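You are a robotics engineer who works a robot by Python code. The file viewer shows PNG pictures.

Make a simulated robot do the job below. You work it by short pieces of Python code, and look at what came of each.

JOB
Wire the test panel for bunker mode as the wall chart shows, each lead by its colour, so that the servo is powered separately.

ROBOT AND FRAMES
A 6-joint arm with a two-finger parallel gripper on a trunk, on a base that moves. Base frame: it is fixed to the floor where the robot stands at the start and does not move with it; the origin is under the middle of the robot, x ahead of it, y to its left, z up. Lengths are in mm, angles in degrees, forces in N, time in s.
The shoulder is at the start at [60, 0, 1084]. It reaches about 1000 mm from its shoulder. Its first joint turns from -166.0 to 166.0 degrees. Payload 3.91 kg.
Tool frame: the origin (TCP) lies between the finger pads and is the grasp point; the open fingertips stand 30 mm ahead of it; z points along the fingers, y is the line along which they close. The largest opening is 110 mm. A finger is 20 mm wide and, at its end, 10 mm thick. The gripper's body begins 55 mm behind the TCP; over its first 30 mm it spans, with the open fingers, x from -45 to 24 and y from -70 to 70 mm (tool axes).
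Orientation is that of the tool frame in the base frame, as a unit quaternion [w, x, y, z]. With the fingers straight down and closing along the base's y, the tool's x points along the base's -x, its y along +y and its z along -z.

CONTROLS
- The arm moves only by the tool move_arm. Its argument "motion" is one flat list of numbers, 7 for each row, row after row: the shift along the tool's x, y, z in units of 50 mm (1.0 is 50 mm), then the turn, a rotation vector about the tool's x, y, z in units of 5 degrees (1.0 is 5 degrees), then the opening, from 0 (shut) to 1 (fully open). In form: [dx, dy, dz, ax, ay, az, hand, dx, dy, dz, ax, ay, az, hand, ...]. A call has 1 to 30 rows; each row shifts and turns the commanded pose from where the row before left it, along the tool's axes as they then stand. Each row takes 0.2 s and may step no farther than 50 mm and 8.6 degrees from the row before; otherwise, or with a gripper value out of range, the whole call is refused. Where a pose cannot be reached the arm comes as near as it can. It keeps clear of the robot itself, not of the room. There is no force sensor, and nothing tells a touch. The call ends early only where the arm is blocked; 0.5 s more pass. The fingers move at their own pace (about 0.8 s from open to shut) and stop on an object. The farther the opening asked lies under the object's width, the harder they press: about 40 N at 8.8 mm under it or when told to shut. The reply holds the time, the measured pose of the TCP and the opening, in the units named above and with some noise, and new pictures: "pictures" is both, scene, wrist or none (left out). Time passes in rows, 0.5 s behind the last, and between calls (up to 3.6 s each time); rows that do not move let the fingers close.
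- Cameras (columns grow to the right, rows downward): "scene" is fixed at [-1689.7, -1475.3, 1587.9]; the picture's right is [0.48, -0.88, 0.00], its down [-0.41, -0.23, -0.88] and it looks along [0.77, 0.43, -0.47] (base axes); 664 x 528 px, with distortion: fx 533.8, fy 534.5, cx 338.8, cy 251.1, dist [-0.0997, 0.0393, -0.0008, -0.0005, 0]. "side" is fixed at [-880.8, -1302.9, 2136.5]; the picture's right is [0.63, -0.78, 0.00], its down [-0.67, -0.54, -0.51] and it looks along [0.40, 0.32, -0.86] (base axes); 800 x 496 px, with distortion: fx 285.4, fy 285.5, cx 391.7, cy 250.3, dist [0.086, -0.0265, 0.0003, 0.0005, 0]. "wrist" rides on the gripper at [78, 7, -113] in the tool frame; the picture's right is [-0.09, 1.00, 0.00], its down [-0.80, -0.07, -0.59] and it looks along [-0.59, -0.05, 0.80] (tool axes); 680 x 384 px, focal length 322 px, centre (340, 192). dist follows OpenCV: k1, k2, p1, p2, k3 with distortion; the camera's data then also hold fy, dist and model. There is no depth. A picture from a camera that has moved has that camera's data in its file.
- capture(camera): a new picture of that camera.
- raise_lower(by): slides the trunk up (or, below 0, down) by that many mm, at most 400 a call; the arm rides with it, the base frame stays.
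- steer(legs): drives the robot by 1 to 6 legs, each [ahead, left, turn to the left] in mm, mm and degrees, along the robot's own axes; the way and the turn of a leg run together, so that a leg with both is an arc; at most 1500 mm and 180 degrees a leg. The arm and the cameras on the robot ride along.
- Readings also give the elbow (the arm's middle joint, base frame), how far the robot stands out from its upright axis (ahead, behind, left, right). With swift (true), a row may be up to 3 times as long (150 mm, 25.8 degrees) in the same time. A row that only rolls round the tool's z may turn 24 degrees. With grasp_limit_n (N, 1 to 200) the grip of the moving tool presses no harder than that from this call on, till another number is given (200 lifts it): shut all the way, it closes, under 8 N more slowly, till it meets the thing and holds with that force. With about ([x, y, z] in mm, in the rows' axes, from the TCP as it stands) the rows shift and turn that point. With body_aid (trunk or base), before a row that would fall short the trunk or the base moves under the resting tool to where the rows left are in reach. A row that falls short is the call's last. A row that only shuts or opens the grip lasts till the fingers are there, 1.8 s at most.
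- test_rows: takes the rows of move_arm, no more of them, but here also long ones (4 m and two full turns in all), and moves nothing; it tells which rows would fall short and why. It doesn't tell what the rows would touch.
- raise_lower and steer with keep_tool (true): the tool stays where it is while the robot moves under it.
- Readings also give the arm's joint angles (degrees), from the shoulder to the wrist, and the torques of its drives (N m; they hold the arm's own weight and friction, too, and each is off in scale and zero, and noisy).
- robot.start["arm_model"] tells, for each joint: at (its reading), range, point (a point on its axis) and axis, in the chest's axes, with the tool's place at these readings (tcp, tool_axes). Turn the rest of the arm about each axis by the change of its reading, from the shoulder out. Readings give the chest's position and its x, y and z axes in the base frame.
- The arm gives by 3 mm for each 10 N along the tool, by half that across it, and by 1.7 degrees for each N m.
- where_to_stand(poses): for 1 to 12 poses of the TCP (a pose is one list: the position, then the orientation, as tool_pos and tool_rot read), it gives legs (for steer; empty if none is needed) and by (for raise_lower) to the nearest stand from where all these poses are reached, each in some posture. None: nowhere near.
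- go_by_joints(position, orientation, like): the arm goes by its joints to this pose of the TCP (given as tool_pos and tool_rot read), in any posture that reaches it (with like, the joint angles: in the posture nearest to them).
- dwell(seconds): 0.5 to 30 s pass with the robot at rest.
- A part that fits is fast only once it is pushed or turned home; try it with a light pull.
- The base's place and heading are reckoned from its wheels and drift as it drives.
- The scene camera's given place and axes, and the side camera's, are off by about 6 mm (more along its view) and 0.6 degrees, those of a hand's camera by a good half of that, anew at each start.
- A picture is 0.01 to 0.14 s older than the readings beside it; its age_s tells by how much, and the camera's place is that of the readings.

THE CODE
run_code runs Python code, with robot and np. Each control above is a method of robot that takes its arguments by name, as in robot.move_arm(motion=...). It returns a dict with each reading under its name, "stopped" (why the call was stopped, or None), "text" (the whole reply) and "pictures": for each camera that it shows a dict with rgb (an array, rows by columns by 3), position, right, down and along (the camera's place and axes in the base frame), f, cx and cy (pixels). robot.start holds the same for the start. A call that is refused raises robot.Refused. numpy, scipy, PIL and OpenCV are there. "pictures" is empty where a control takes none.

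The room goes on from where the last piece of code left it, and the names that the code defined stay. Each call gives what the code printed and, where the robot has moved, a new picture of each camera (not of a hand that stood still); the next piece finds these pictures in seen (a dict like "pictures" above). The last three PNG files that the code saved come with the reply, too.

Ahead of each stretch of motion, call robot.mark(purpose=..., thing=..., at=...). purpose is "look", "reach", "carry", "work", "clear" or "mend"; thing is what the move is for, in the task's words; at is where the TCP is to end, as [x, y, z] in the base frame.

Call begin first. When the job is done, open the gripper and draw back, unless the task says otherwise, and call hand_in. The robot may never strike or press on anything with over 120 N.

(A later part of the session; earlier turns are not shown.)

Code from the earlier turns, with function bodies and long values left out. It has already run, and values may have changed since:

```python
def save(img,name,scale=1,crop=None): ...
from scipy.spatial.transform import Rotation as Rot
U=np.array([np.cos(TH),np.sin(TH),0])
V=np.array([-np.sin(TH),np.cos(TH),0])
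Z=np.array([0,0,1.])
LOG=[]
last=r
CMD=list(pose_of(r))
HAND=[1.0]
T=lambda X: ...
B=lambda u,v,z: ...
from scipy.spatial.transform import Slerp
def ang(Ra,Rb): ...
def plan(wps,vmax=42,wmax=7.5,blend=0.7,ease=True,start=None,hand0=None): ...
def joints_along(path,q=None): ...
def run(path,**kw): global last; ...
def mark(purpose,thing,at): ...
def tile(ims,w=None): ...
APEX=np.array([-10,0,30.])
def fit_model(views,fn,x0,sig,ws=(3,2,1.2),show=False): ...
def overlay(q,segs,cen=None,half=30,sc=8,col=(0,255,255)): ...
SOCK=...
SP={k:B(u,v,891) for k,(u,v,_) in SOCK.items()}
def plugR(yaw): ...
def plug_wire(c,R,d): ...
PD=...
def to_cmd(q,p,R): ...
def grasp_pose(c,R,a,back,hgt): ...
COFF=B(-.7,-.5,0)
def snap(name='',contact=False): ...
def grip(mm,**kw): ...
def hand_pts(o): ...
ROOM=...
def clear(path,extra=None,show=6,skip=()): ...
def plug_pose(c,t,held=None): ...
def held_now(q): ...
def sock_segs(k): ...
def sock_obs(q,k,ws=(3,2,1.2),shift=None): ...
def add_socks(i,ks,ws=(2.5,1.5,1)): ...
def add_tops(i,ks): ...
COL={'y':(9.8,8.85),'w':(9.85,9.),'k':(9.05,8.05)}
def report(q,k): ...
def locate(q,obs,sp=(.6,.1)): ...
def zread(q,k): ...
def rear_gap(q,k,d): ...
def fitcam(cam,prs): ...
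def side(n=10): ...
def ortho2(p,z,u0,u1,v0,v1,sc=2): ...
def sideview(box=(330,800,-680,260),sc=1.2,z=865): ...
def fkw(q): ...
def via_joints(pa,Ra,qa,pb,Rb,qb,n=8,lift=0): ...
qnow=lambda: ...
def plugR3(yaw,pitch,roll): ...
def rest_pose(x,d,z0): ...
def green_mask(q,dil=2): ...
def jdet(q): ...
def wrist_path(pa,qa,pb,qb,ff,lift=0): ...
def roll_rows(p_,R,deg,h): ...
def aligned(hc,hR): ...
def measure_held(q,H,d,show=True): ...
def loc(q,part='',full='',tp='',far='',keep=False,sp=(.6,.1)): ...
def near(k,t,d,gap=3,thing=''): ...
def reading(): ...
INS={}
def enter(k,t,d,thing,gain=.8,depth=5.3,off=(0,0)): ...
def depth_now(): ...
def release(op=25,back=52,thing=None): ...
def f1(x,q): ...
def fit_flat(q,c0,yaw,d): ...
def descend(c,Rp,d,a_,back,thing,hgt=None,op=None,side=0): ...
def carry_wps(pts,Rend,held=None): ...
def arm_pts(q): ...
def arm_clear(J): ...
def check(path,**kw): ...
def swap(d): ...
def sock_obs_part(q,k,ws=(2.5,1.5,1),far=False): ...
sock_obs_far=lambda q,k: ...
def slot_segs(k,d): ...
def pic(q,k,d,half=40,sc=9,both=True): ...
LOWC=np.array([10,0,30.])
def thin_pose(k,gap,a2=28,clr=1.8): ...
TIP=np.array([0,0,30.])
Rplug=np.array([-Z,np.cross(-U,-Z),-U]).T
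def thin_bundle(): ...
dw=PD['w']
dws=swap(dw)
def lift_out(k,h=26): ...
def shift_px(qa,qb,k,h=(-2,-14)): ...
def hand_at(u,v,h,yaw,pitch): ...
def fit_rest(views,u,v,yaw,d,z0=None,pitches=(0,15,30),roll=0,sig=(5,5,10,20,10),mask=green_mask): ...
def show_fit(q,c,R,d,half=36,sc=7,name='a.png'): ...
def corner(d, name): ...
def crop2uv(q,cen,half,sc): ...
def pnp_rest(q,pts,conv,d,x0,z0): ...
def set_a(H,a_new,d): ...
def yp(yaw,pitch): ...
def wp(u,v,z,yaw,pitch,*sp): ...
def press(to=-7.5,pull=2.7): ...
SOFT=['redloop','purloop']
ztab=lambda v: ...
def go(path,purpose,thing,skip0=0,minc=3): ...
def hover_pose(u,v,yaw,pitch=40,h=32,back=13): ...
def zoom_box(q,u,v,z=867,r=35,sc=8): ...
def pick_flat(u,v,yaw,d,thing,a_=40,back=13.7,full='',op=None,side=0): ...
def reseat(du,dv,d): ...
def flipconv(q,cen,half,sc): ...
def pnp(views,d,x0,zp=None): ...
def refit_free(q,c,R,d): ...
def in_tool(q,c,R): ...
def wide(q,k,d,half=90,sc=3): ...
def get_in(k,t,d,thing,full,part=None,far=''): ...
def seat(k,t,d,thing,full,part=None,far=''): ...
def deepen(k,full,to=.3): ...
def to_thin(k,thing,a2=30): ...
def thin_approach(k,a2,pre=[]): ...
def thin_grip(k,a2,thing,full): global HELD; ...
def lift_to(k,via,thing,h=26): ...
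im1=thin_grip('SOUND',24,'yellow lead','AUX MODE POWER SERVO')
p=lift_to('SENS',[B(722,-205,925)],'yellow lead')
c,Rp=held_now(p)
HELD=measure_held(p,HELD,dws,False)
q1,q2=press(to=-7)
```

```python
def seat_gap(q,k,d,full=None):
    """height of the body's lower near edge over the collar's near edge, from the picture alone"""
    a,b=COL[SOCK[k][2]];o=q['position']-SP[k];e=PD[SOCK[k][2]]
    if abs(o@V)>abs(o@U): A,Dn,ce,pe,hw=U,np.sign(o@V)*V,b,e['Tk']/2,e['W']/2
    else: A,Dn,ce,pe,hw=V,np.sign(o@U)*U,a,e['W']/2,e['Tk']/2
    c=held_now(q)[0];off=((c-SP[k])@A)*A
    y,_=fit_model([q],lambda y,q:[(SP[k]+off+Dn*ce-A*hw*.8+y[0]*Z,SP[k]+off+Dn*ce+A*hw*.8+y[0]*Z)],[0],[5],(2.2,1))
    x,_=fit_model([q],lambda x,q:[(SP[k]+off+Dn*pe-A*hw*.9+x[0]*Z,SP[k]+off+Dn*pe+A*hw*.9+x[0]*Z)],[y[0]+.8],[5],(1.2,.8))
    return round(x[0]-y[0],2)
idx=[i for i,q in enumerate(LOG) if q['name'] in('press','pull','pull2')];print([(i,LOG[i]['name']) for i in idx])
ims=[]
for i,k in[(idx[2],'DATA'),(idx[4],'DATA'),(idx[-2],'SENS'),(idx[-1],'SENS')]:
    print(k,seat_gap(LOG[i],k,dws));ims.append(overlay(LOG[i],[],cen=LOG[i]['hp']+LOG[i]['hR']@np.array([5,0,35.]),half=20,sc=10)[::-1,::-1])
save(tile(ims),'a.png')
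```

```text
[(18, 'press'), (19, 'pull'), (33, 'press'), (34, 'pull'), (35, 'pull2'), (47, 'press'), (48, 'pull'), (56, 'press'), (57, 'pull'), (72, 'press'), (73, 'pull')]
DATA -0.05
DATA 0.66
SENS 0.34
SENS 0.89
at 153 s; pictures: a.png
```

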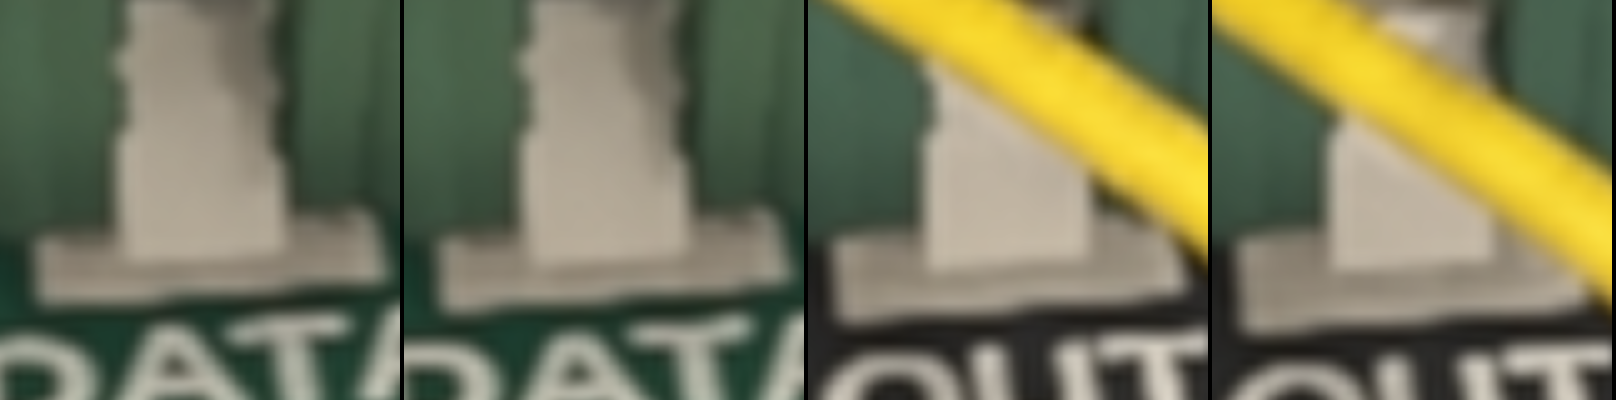

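```python
qA,qB=q1,q2
q1,q2=press(to=-11.5,pull=2.7)
print([seat_gap(q,'SENS',dws) for q in(qA,qB,q1,q2)],shift_px(qA,q1,'SENS'))
save(tile([overlay(q,[],cen=q['hp']+q['hR']@np.array([5,0,35.]),half=20,sc=10)[::-1,::-1] for q in(qA,qB,q1,q2)]),'a.png')
```

```text
t 153.7 at [ 719.34 -165.98  926.  ] err [-1.46 -0.47 11.86] deg 0.98 open 6.7 stopped None q [-10.8  51.4  83.9 -12.3  20.7  21. ] chestz 1086.3
   plug-sock [-0.52  0.15  1.08] cmd -11.5 torq [ -2.01 -10.18   1.8    0.18   1.02  -0.04]
t 154.5 at [ 719.87 -166.06  926.5 ] err [-0.93 -0.55 -2.43] deg 0.55 open 6.6 stopped None q [-10.7  51.   83.4 -10.6  22.3  19.3] chestz 1084.6
   plug-sock [-0.31  0.23  1.5 ] cmd 3.3 torq [  0.87 -29.38  -5.78  -1.47  -0.61  -0.01]
rose by 0.46
[np.float64(0.34), np.float64(0.89), np.float64(0.41), np.float64(0.58)] -0.12382513420782826
at 155 s; pictures: scene, wrist, side, a.png
```

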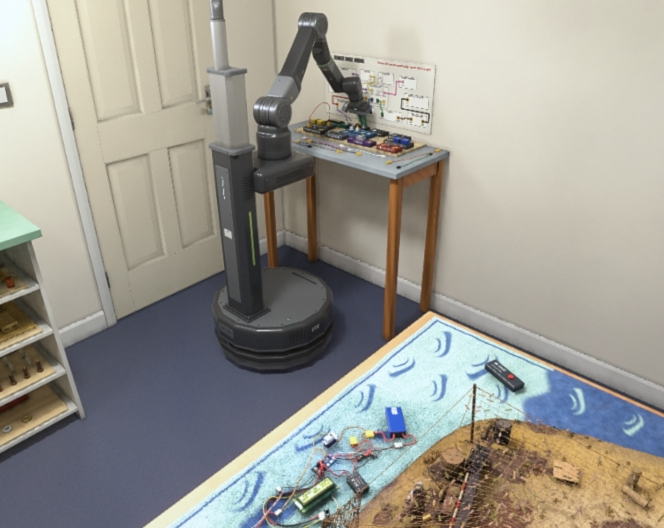

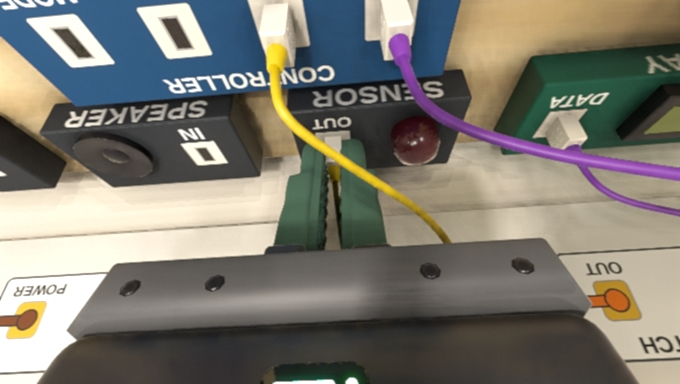

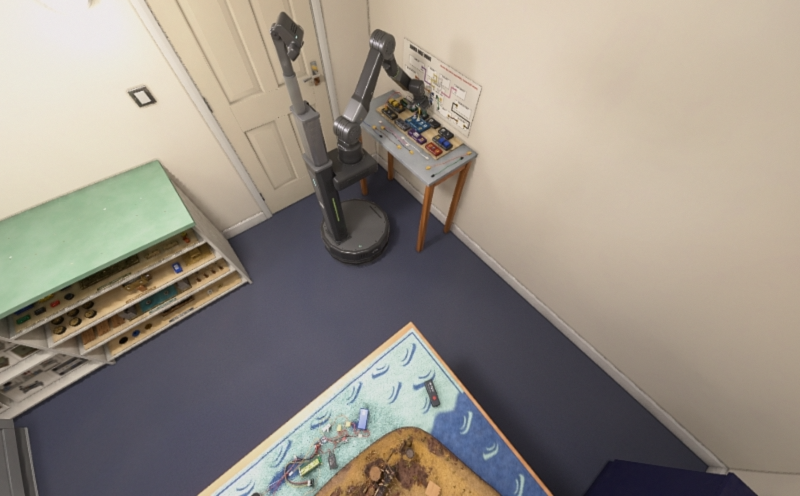

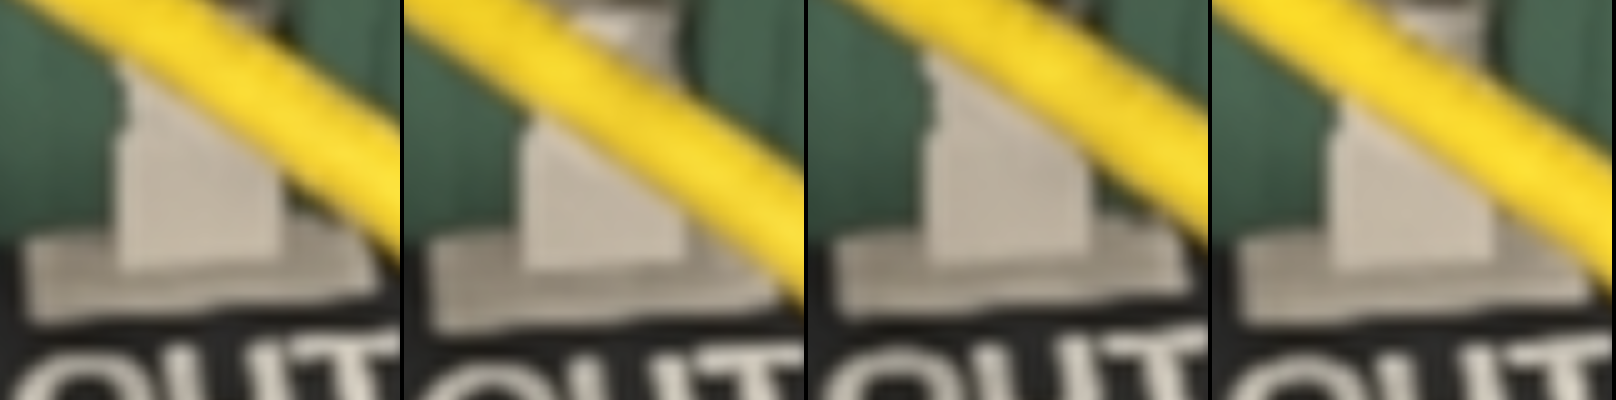

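```python
import inspect
save(sideview(sc=2),'a.png')
q=snap('x',True);save(q['rgb'],'b.png')
print(APEX,LOWC,TIP,COFF)
```

```text
[-10.   0.  30.] [10.  0. 30.] [ 0.  0. 30.] [-0.8  -0.33  0.  ]
at 155 s; pictures: a.png, b.png
```

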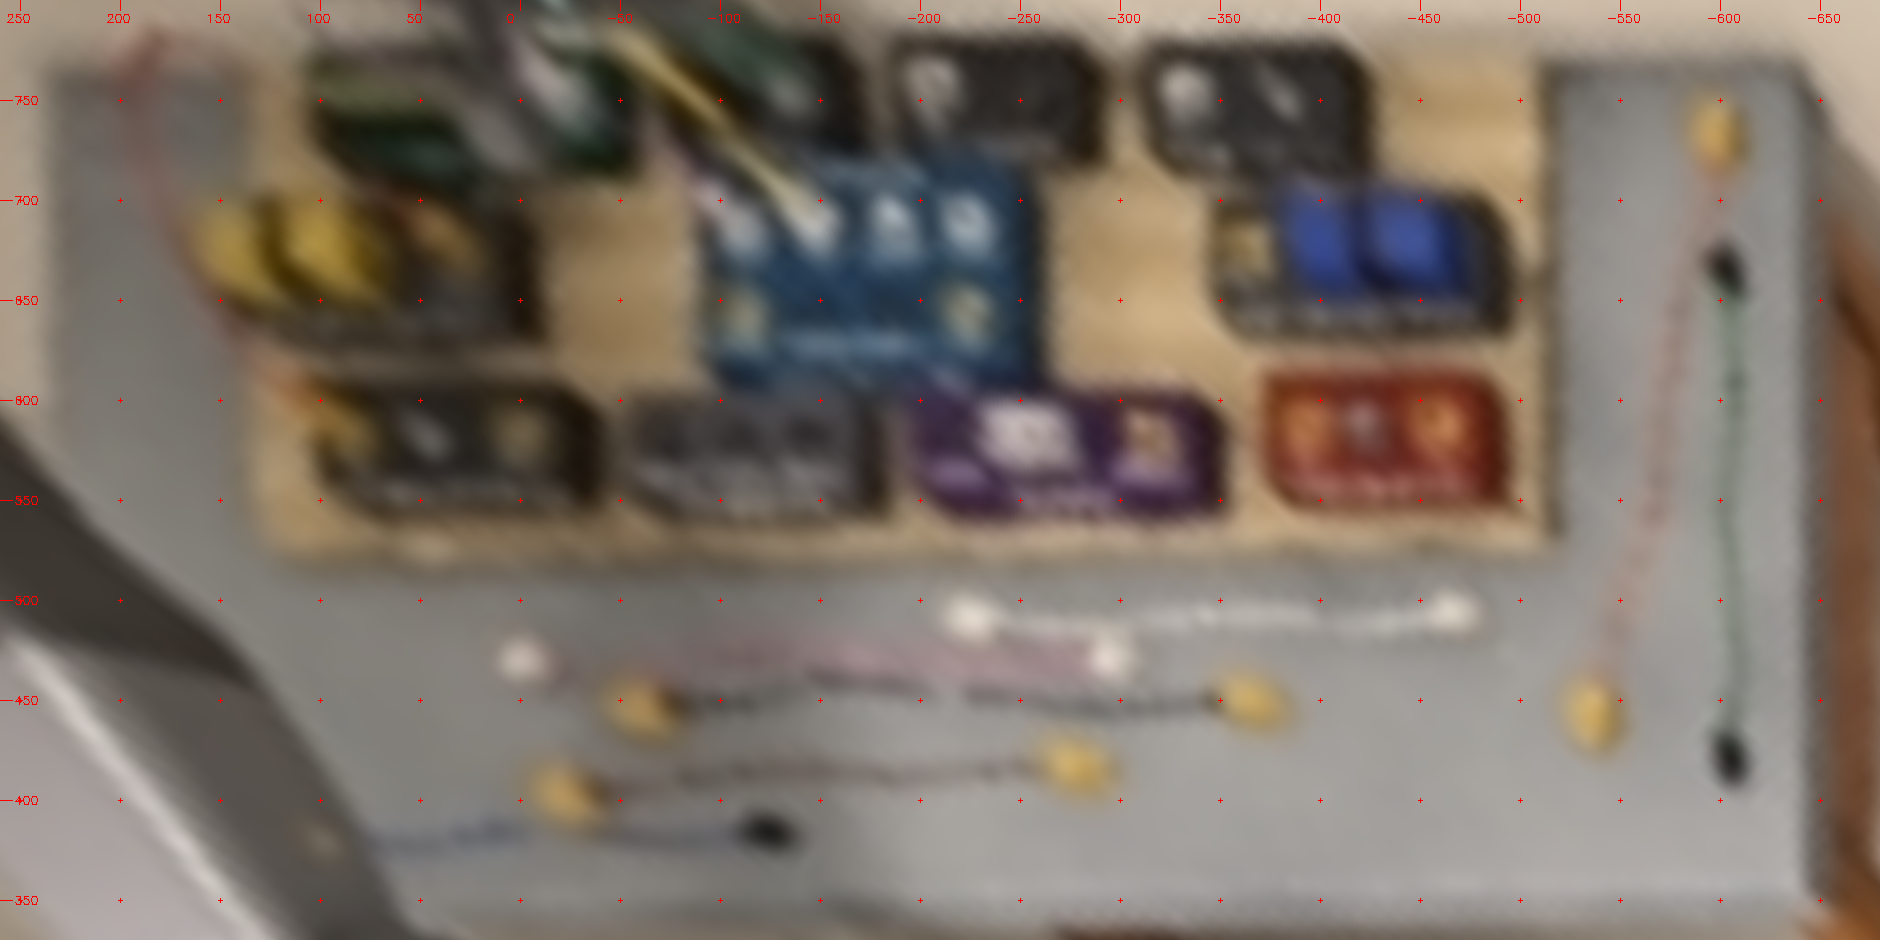

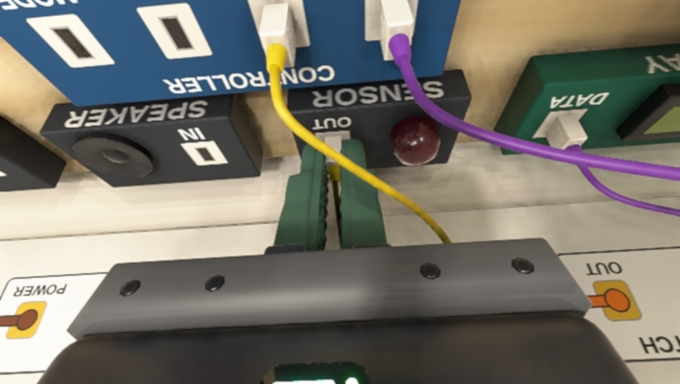

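```python
a0=INS['pc']+INS['home']*Z;Rr=INS['Rc'];w1=a0-55*Rr[:,2];print(INS['home'],T(a0),T(w1),T(CMD[0]))
ph,Rh=hover_pose(494,-471,-90,40)
for a_ in(40,44,48):
    pg,Rg=grasp_pose(B(494,-471,ztab(-471)+4),plugR(-90),a_,13.7,-3.3);print(a_,clear([(pg,Rg,22/110)],show=5))
sl=Slerp([0,1],Rot.from_matrix([Rr,Rh]))
print(ang(Rr,Rh))
path=plan([(w1,Rr,None,.8),(B(690,-215,1030),sl(.08).as_matrix(),None),(B(590,-370,1010),sl(.6).as_matrix(),None),(ph+B(0,10,35),Rh,24/110),(ph,Rh,None,.6)],start=(a0,Rr),hand0=17/110)
check(path,skip=SOFT);print(joints_along(path).round())
```

```text
1.2866434487642664 [ 720.8  -165.51  926.93] [ 698.47 -165.45  977.2 ] [ 720.8  -165.51  928.93]
40 [(0.1, 'finger', 'table', 0), (2.2, 'body', 'servo', 0), (7.0, 'finger', 'board', 0), (10.5, 'back', 'horn', 0), (12.7, 'back', 'servo', 0)]
44 [(0.1, 'finger', 'table', 0), (8.0, 'finger', 'board', 0), (9.1, 'body', 'servo', 0), (15.0, 'finger', 'reg', 0), (17.5, 'body', 'reg', 0)]
48 [(0.1, 'finger', 'table', 0), (9.0, 'finger', 'board', 0), (14.6, 'body', 'servo', 0), (15.0, 'finger', 'reg', 0), (18.8, 'body', 'reg', 0)]
111.2793856701531
20 rows; nan 0 end q [ 11.  51. 115. -90.  49. -18.] margin [153.  67.  37.  74.  62. 138.] forearm: wall 101, above 1015 -33
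  clear [(9.1, 'finger', 'dome', 0), (18.8, 'finger', 'sens', 0), (19.3, 'finger', 'reg', 19), (22.2, 'finger', 'board', 19)]
[[-11.  49.  84. -11.  23.  20.]
 [-11.  45.  85. -10.  26.  18.]
 [ -9.  42.  85.  -8.  32.  12.]
 [ -7.  40.  83.  -7.  38.   5.]
 [ -5.  39.  83.  -8.  43.  -2.]
 [ -4.  39.  83. -10.  46.  -8.]
 [ -3.  39.  84. -13.  48. -13.]
 [ -2.  39.  85. -16.  50. -18.]
 [ -1.  39.  86. -20.  51. -22.]
 [  0.  40.  88. -24.  52. -26.]
 [  1.  40.  90. -29.  53. -30.]
 [  2.  40.  93. -34.  52. -33.]
 [  3.  40.  96. -40.  51. -34.]
 [  3.  41. 100. -47.  50. -33.]
 [  4.  42. 104. -55.  49. -32.]
 [  5.  43. 108. -64.  49. -30.]
 [  7.  44. 112. -74.  49. -27.]
 [  9.  46. 115. -82.  49. -24.]
 [ 11.  49. 115. -87.  49. -21.]
 [ 11.  51. 115. -90.  49. -18.]]
at 155 s; pictures: none, as the robot has not moved
```

```python
w1,Rr=release(op=17,back=55)
ph,Rh=hover_pose(494,-471,-90,42)
sl=Slerp([0,1],Rot.from_matrix([Rr,Rh]))
path=plan([(w1,Rr,None,.8),(B(688,-220,1025),sl(.08).as_matrix(),None),(B(590,-370,1010),sl(.6).as_matrix(),None),(ph+B(0,10,35),Rh,24/110),(ph,Rh,None,.6)])
ok,cl=check(path,skip=SOFT);assert ok and cl>5
mark('clear','yellow lead',path[4][0]);run(path[:5]);
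mark('reach','white lead',ph);run(path[5:])
q=snap('white R hover');save(q['rgb'],'b.png');save(zoom_box(q,494,-464),'a.png');save(sideview(),'c.png')
```

```text
t 155.6 at [ 719.15 -165.61  927.9 ] err [-1.65 -0.1   0.97] deg 0.48 open 16.5 stopped None q [-10.9  51.   83.9 -12.1  21.7  20.7] chestz 1085.0
20 rows; nan 0 end q [ 12.  50. 115. -88.  47. -20.] margin [152.  68.  37.  76.  63. 137.] forearm: wall 101, above 1015 -28
  clear [(9.1, 'finger', 'dome', 0), (18.8, 'finger', 'sens', 0), (19.3, 'finger', 'reg', 19), (22.2, 'finger', 'board', 19)]
t 157.0 at [ 675.99 -239.11 1022.8 ] err [-0.11 -1.22  0.05] deg 0.30 open 16.5 stopped None q [-4.7 39.3 83.6 -7.5 41.1 -3.2] chestz 1085.0
t 161.2 at [ 493.69 -443.14  917.1 ] err [-1.01 -1.24 -1.61] deg 0.24 open 23.8 stopped None q [ 12.4  50.  115.2 -89.1  46.4 -20. ] chestz 1086.1
at 161 s; pictures: scene, wrist, side, b.png, a.png, c.png
```

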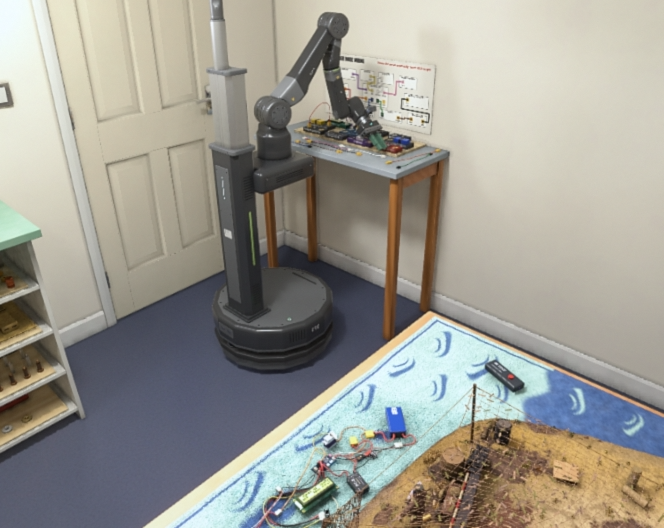

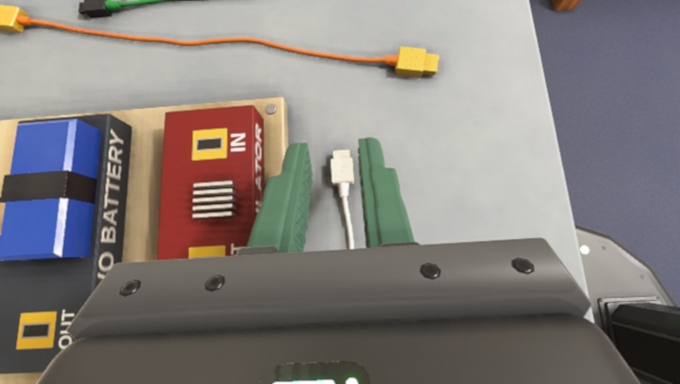

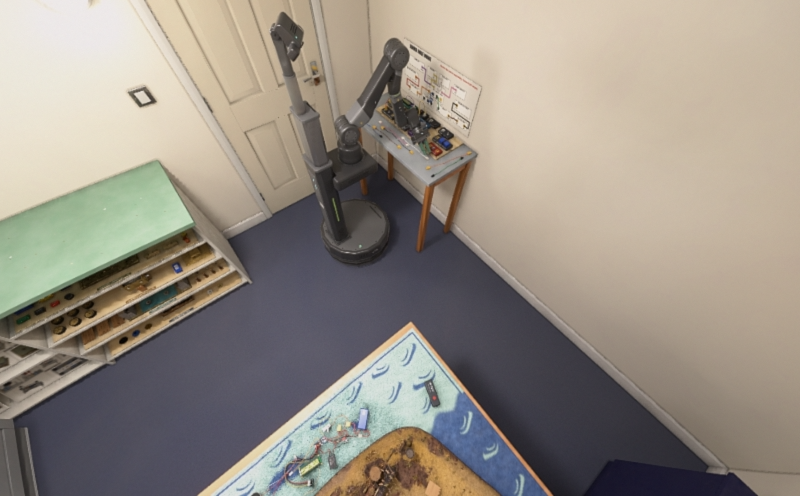

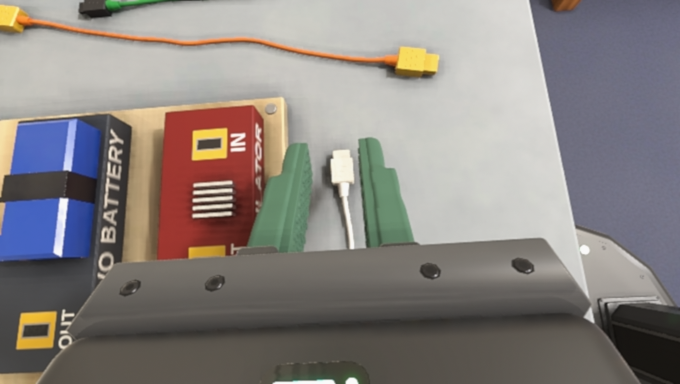

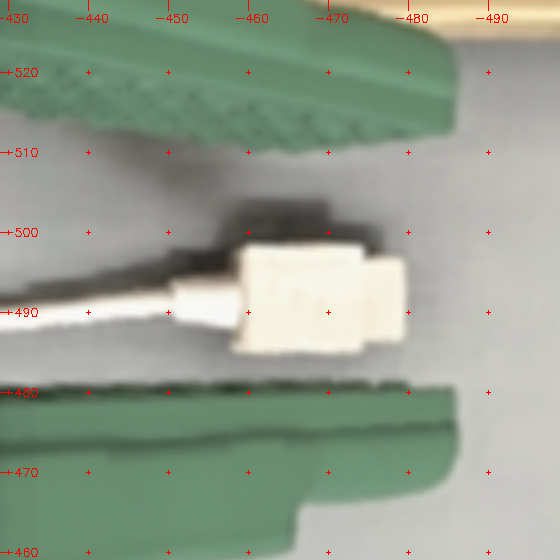

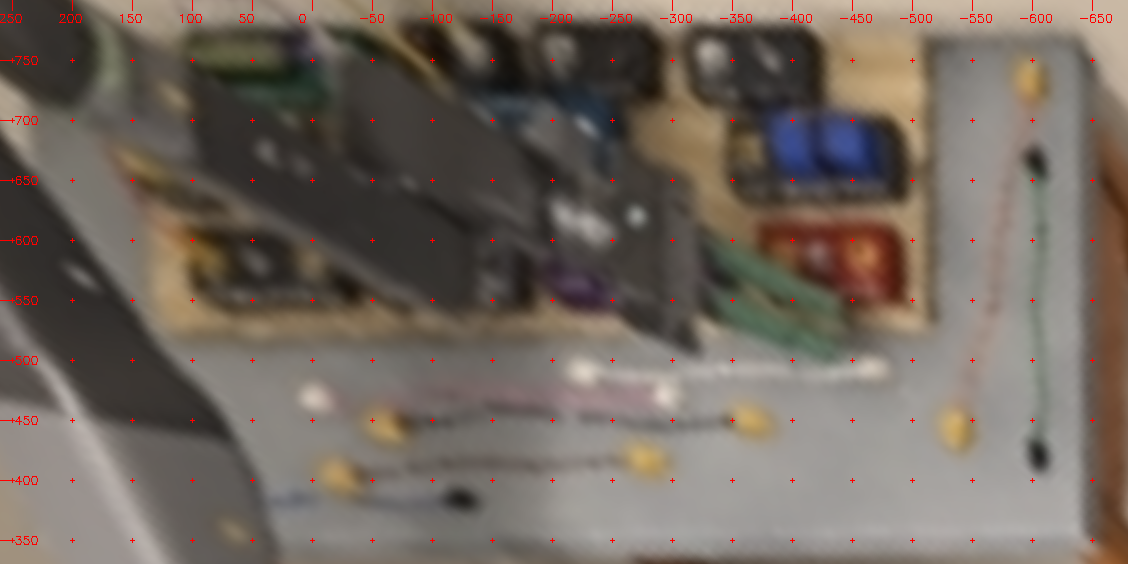

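```python
print({k:T(v).round(1).tolist() for k,v in SP.items()});print(SOCK,COL)
save(tile([zoom_box(q,562,-485,891.3,35,8),zoom_box(q,649,-387,891.3,35,8)]),'a.png')
c,Rp=fit_flat(q,B(491.7,-474.5,ztab(-474)+4),-90,dw)
show_fit(q,c,Rp,dw,name='b.png')
```

```text
{'DATA': [727.3, -53.4, 891.3], 'SENS': [729.7, -165.1, 891.3], 'SPK': [729.7, -233.0, 891.4], 'MSW': [725.7, -356.6, 891.4], 'LCD': [662.6, -140.4, 891.4], 'IR': [662.7, -177.4, 891.3], 'SOUND': [662.6, -213.3, 891.4], 'MODE': [662.8, -250.2, 891.4], 'POWER': [618.6, -140.5, 891.4], 'RADIO': [618.7, -177.5, 891.3], 'SERVO': [618.8, -213.4, 891.4], 'AUX': [618.8, -250.3, 891.4], 'BAT': [648.2, -3.8, 891.4], 'SBAT': [649.2, -386.3, 891.4], 'SWIN': [561.2, 50.0, 891.3], 'SWOUT': [561.4, -32.1, 891.5], 'CH1': [555.4, -101.8, 891.4], 'CH2': [555.6, -137.9, 891.4], 'CH3': [555.6, -173.8, 891.4], 'SIG': [555.8, -243.7, 891.4], 'SPOW': [556.2, -339.0, 891.4], 'ROUT': [562.5, -414.5, 891.4], 'RIN': [562.5, -496.5, 891.4]}
{'DATA': (733, -58, 'w'), 'SENS': (733, -171, 'w'), 'SPK': (733, -239, 'w'), 'MSW': (731, -364, 'w'), 'LCD': (668, -146, 'w'), 'IR': (668, -183, 'w'), 'SOUND': (668, -220, 'w'), 'MODE': (668, -257, 'w'), 'POWER': (623, -146, 'y'), 'RADIO': (623, -183, 'k'), 'SERVO': (623, -220, 'k'), 'AUX': (623, -257, 'y'), 'BAT': (654, -9, 'y'), 'SBAT': (654, -395, 'y'), 'SWIN': (566, 46, 'y'), 'SWOUT': (566, -36, 'y'), 'CH1': (560, -106, 'k'), 'CH2': (560, -143, 'k'), 'CH3': (560, -179, 'k'), 'SIG': (560, -249, 'k'), 'SPOW': (560, -346, 'y'), 'ROUT': (566, -422, 'y'), 'RIN': (566, -504, 'y')} {'y': (9.8, 8.85), 'w': (9.85, 9.0), 'k': (9.05, 8.05)}
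flat [ 491.7  -473.82  -90.05] 0.26
at 161 s; pictures: a.png, b.png
```

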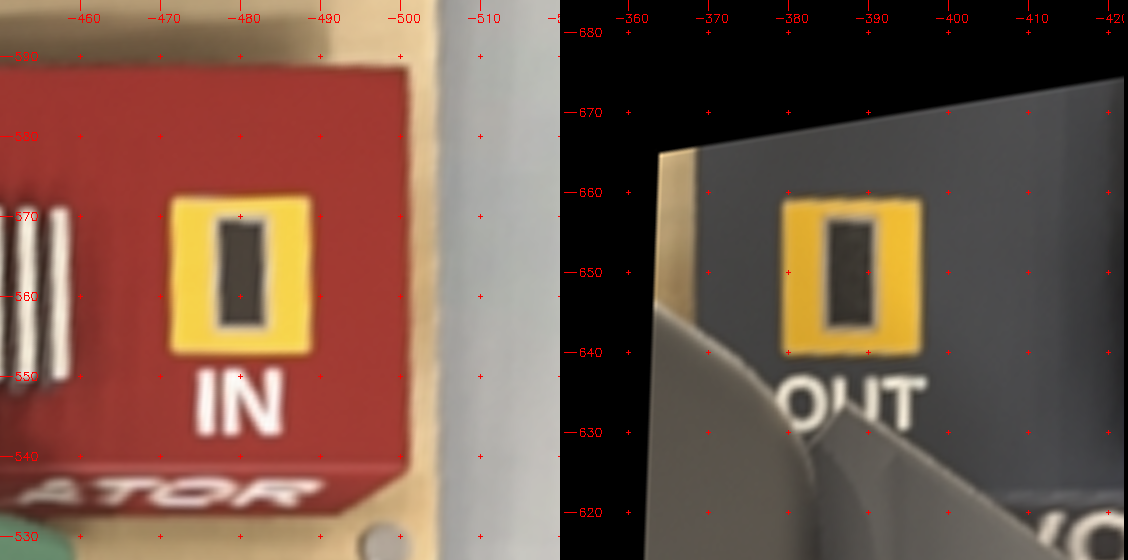

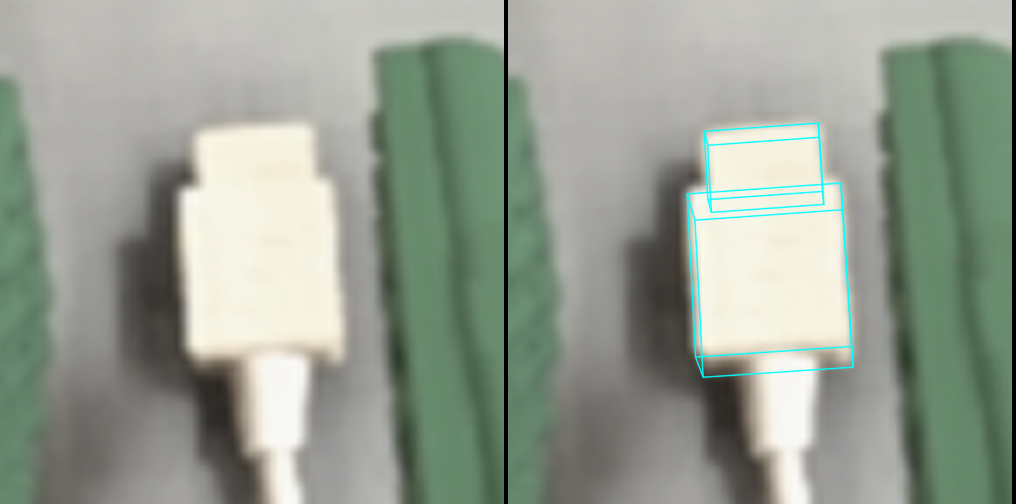

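```python
SP['RIN']=B(562.5,-480,891.4);SP['SBAT']=B(649.4,-387.6,891.4)
loc(q,full='RIN SBAT',keep=True)
HELD=pick_flat(491.7,-473.8,-90,dw,'white lead',a_=42,back=14.0,full='RIN')
save(LOG[-1]['rgb'],'b.png')
```

```text
loc res {'RIN': [0.0, -0.0], 'SBAT': [0.0, 0.0]} shift [-0.22  0.14  0.31]
flat [ 491.53 -473.78  -90.01] 0.27
  clear [(0.1, 'finger', 'table', 0), (6.6, 'body', 'servo', 0), (9.6, 'finger', 'board', 0)]
t 162.6 at [ 490.28 -445.27  886.7 ] err [-2.04 -1.78 -1.08] deg 0.28 open 21.7 stopped None q [ 13.4  54.4 115.1 -94.3  46.5 -13.8] chestz 1086.1
loc res {'RIN': [0.0, 0.0]} shift [-0.32  0.4  -0.38]
flat [ 491.77 -474.25  -89.82] 0.31
apex height 0.5 clear 1.0 side -0.6
t 163.4 at [ 490.23 -445.07  887.8 ] err [-2.09 -1.59  0.02] deg 0.33 open 11.6 stopped None q [ 13.3  54.5 115.1 -94.1  46.7 -13.9] chestz 1086.1
nose [-0.06 -0.04 10.29] e 0.14 rear [-0.41]
held [ 2.2  -0.06 38.31] a=41.9 finger clearance 1.0
at 163 s; pictures: scene, wrist, side, a.png, b.png
```

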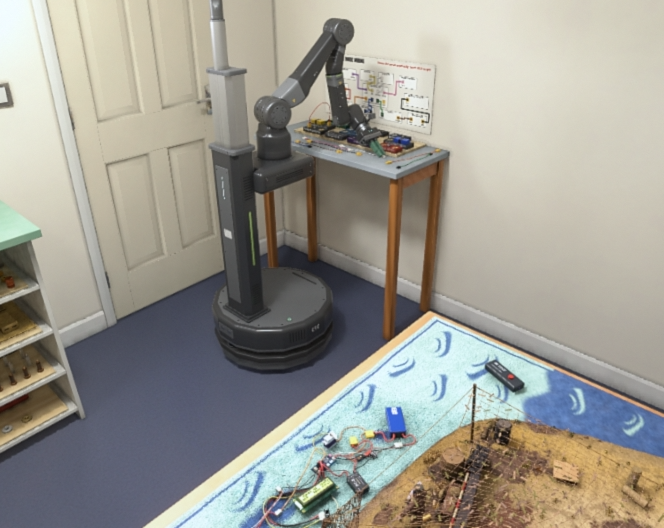

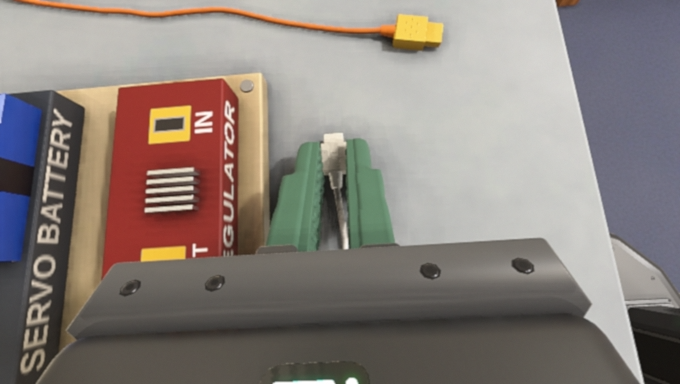

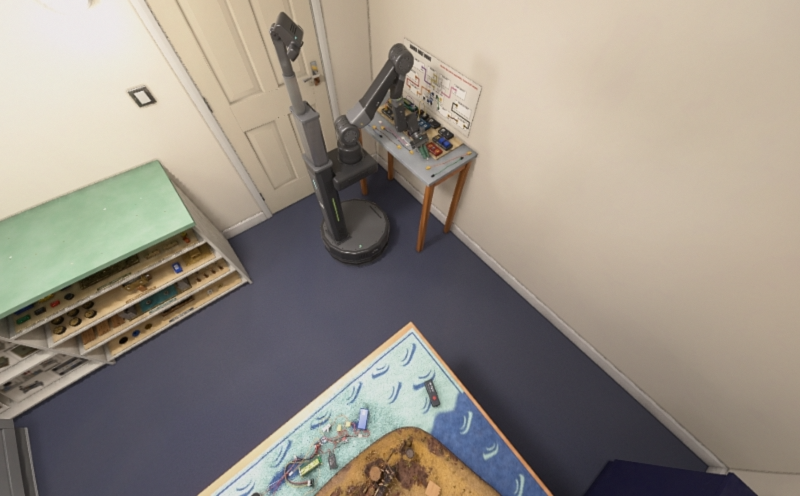

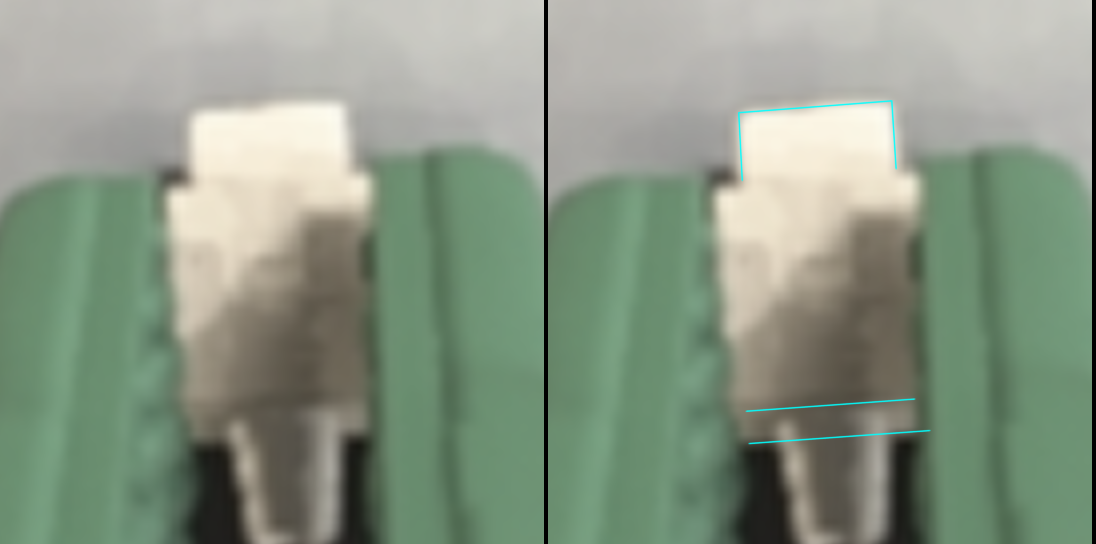

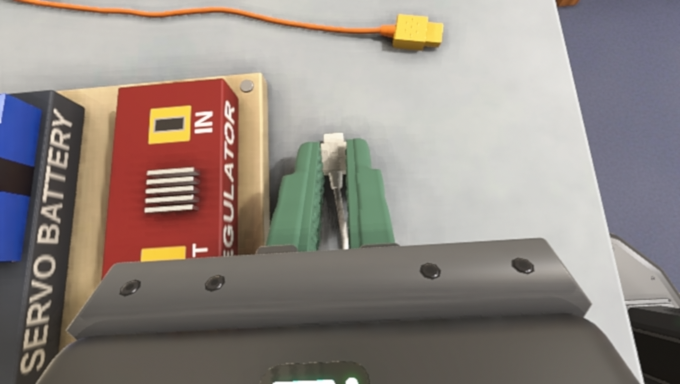

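```python
ROOM['reg']=(536,590,-503,-394,800,892);ROOM['board']=(526,765,-517,124,800,871)
a,R=plug_pose(SP['SOUND']+26*Z,-V)
c0=held_now(LOG[-1])[0]
wps=carry_wps([(c0+B(0,3,22),0,.7),(B(510,-440,925),.2),(B(585,-360,938),.65),(B(652,-245,928),.97)],R)+[(a-COFF,R,None,.5)]
path=plan(wps,vmax=35)
go(path,'carry','white lead',2)
q=snap('SOUND hover');save(sideview(),'c.png');save(wide(q,'SOUND',dw),'a.png')
```

```text
14 rows; nan 0 end q [  12.   56.   65.   43.   75. -120.] margin [149.  62.  39.  93.  40.  52.] forearm: wall 25, above 1015 11
  clear [(23.6, 'finger', 'reg', 0), (26.3, 'finger', 'ctrl', 13), (28.2, 'finger', 'sink', 1)]
  soft [(-12.8, 'finger', 'yelloop', 12), (16.7, 'body', 'yelloop', 13), (46.8, 'back', 'yelloop', 13)]
t 167.1 at [ 661.43 -237.46  946.2 ] err [-1.82 -0.69 -1.15] deg 0.41 open 11.8 stopped None q [  12.2   55.7   65.8   42.6   74.4 -120.6] chestz 1085.6
at 167 s; pictures: scene, wrist, side, c.png, a.png
```

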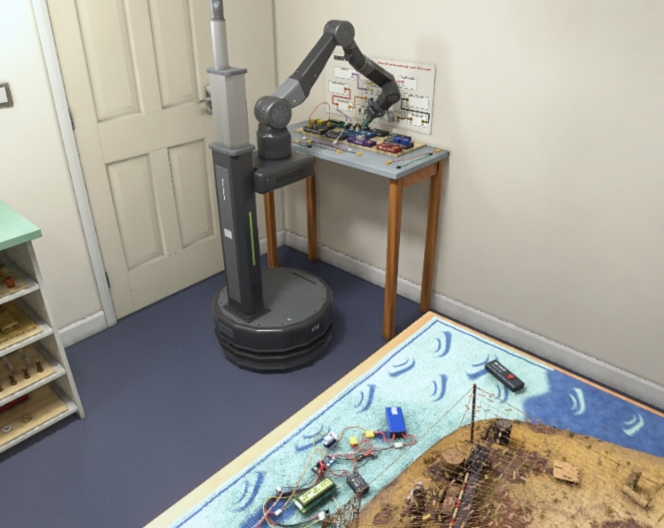

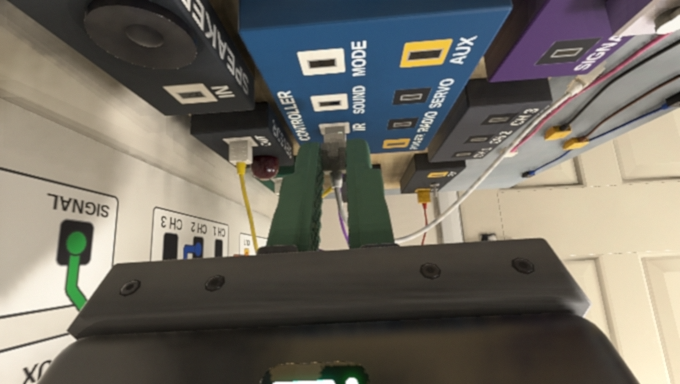

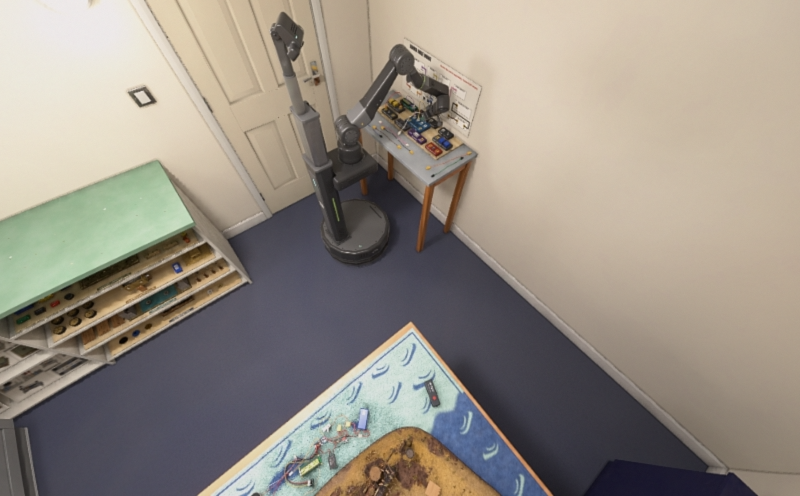

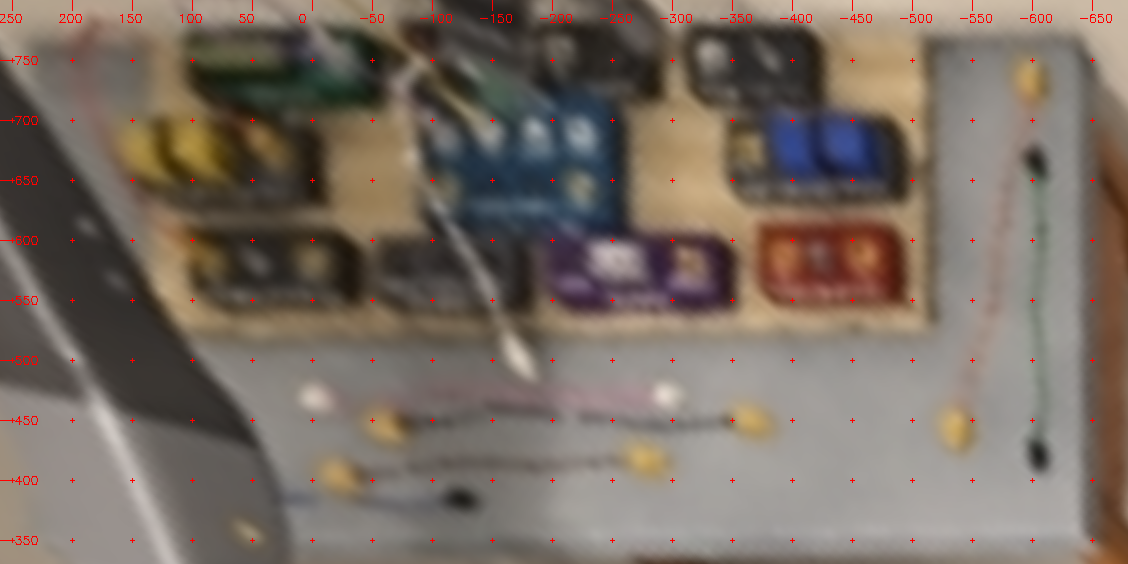

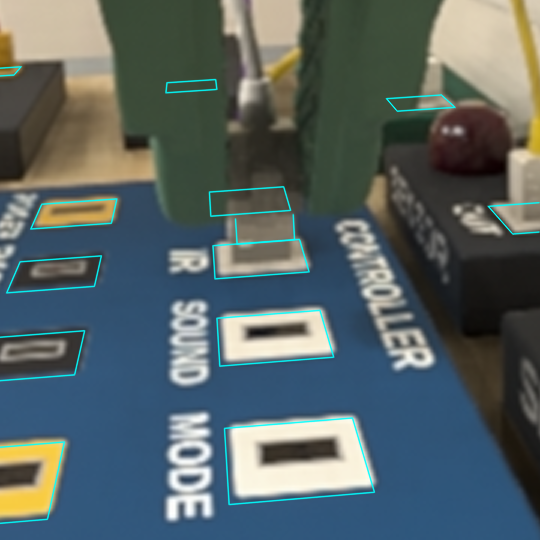

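```python
loc(q,full='SOUND MODE AUX SPK POWER',keep=True);report(q,'SOUND')
r=seat('SOUND',-V,dw,'white lead','MODE AUX SPK')
```

```text
loc res {'SOUND': [0.2, -0.1], 'MODE': [0.0, -0.1], 'AUX': [-0.1, 0.0], 'SPK': [-0.1, 0.1], 'POWER': [-0.0, -0.0]} shift [-0.64 -0.42 -0.36]
plug-sock [-1.06 -0.48 25.04] cmd-hand [1.79 0.94 0.92] tilt [-0.08 -0.22  0.2 ] torq [-0.12, -28.13, 0.6, -5.36, -0.36, 0.13, -0.15]
t 168.2 at [ 663.5  -238.83  930.6 ] err [-0.85 -2.5  -0.17] deg 0.15 open 11.8 stopped None q [  12.3   57.7   65.3   43.1   73.5 -121.2] chestz 1085.6
loc res {'SOUND': [0.1, -0.1], 'MODE': [0.1, -0.0], 'AUX': [-0.2, 0.1], 'SPK': [-0.1, 0.0]} shift [ 0.04  0.12 -1.26]
plug-sock [ 1.57 -0.49  7.57] cmd-hand [0.23 1.51 1.92] tilt [ 0.09 -0.07 -0.03] torq [-1.06, -28.07, 0.64, -5.21, -0.42, 0.09, -0.02]
t 169.3 at [ 662.18 -236.26  926.7 ] err [-0.83 -0.34  2.  ] deg 0.63 open 11.8 stopped None q [  12.3   57.8   65.7   43.6   73.2 -121.8] chestz 1085.7
   plug-sock [0.3  1.2  5.02] cmd 1.5 torq [  0.29 -24.54  -3.7   -1.32  -0.14  -0.07]
loc res {'MODE': [0.1, -0.1], 'AUX': [-0.1, 0.0], 'SPK': [-0.0, 0.0]} shift [-1.07  0.3  -0.31]
plug-sock [-0.69  1.16  5.17] cmd-hand [ 1.29  0.49 -1.58] tilt [ 0.49 -0.21 -0.16] torq [0.29, -24.54, 0.42, -3.7, -1.32, -0.14, -0.07]
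t 170.5 at [ 662.51 -237.22  926.8 ] err [-1.37  0.16  2.1 ] deg 0.54 open 11.8 stopped None q [  12.4   58.    65.4   43.5   73.4 -121.7] chestz 1085.7
   plug-sock [0.49 1.1  5.1 ] cmd 1.5 torq [  1.37 -25.64  -5.24  -1.28  -0.53  -0.09]
loc res {'MODE': [0.1, -0.1], 'AUX': [-0.1, 0.0], 'SPK': [0.0, 0.1]} shift [-0.65  0.38 -0.42]
plug-sock [-0.06  1.14  5.15] cmd-hand [ 1.46 -0.92 -1.55] tilt [ 0.53 -0.13 -0.11] torq [1.37, -25.64, 0.72, -5.24, -1.28, -0.53, -0.09]
t 171.8 at [ 662.16 -237.5   926.6 ] err [-1.79  1.3   1.9 ] deg 0.80 open 11.8 stopped None q [  12.5   58.    65.5   43.8   73.5 -122. ] chestz 1085.1
   plug-sock [-0.55  0.62  4.74] cmd 1.5 torq [  3.43 -24.67  -4.84  -2.21  -0.47  -0.07]
loc res {'MODE': [0.2, -0.1], 'AUX': [-0.1, 0.0], 'SPK': [-0.0, 0.0]} shift [ 0.06  0.63 -0.2 ]
plug-sock [-0.39  0.92  5.01] cmd-hand [ 1.9  -1.97 -1.28] tilt [ 0.83 -0.19 -0.12] torq [3.43, -24.67, 0.66, -4.84, -2.21, -0.47, -0.07]
NOT IN
at 172 s; pictures: scene, wrist, side, a.png
```

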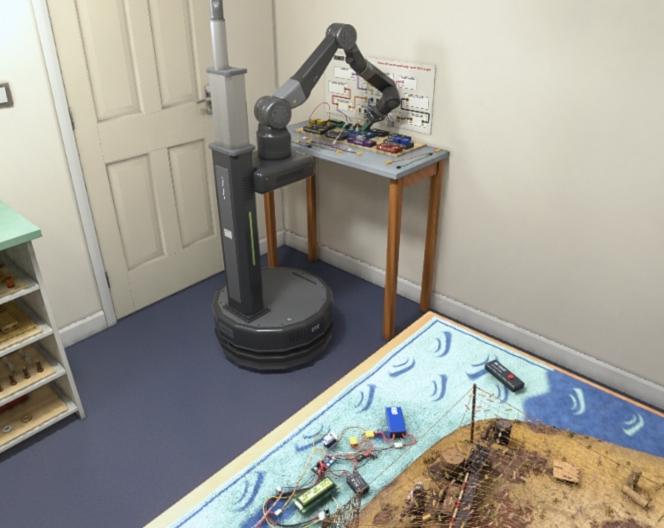

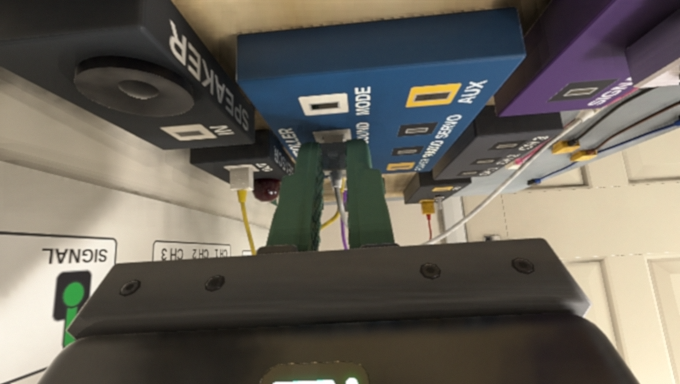

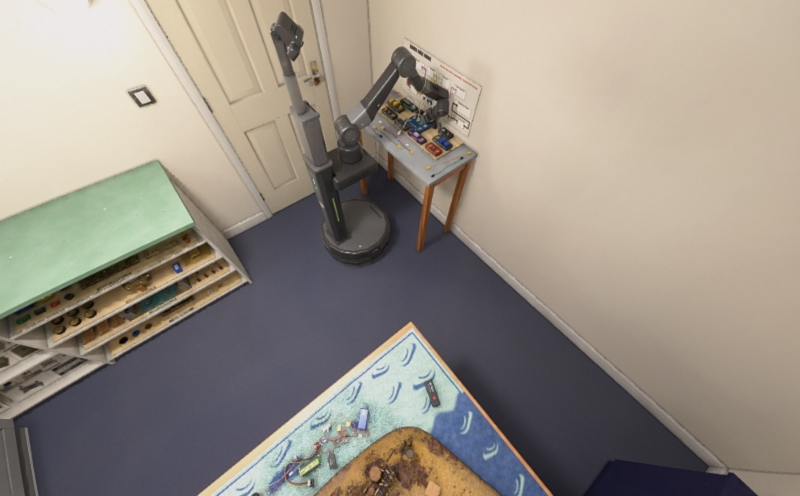

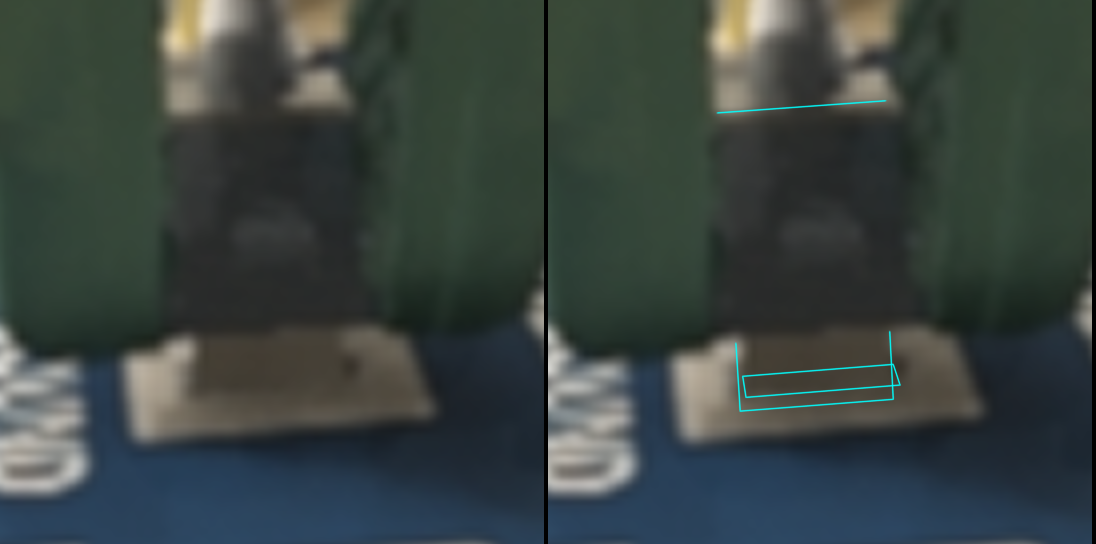

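```python
def bright(im,g=.55,lo=10,hi=200): return (np.clip((im.astype(float)-lo)/(hi-lo),0,1)**g*255).astype(np.uint8)
ims=[]
for p in LOG[-4:]:
    ims.append(bright(overlay(p,[],cen=SP['SOUND']+4*Z,half=24,sc=10)[::-1,::-1]))
save(tile(ims),'a.png')
p=LOG[-1]
save(tile([bright(overlay(p,S,cen=SP[k]+2*Z,half=30,sc=10)[::-1,::-1]) for k,S in(('SOUND',slot_segs('SOUND',dw)+sock_segs('SOUND')),('MODE',slot_segs('MODE',dw)+sock_segs('MODE')))]),'b.png')
```

```text
at 172 s; pictures: a.png, b.png
```

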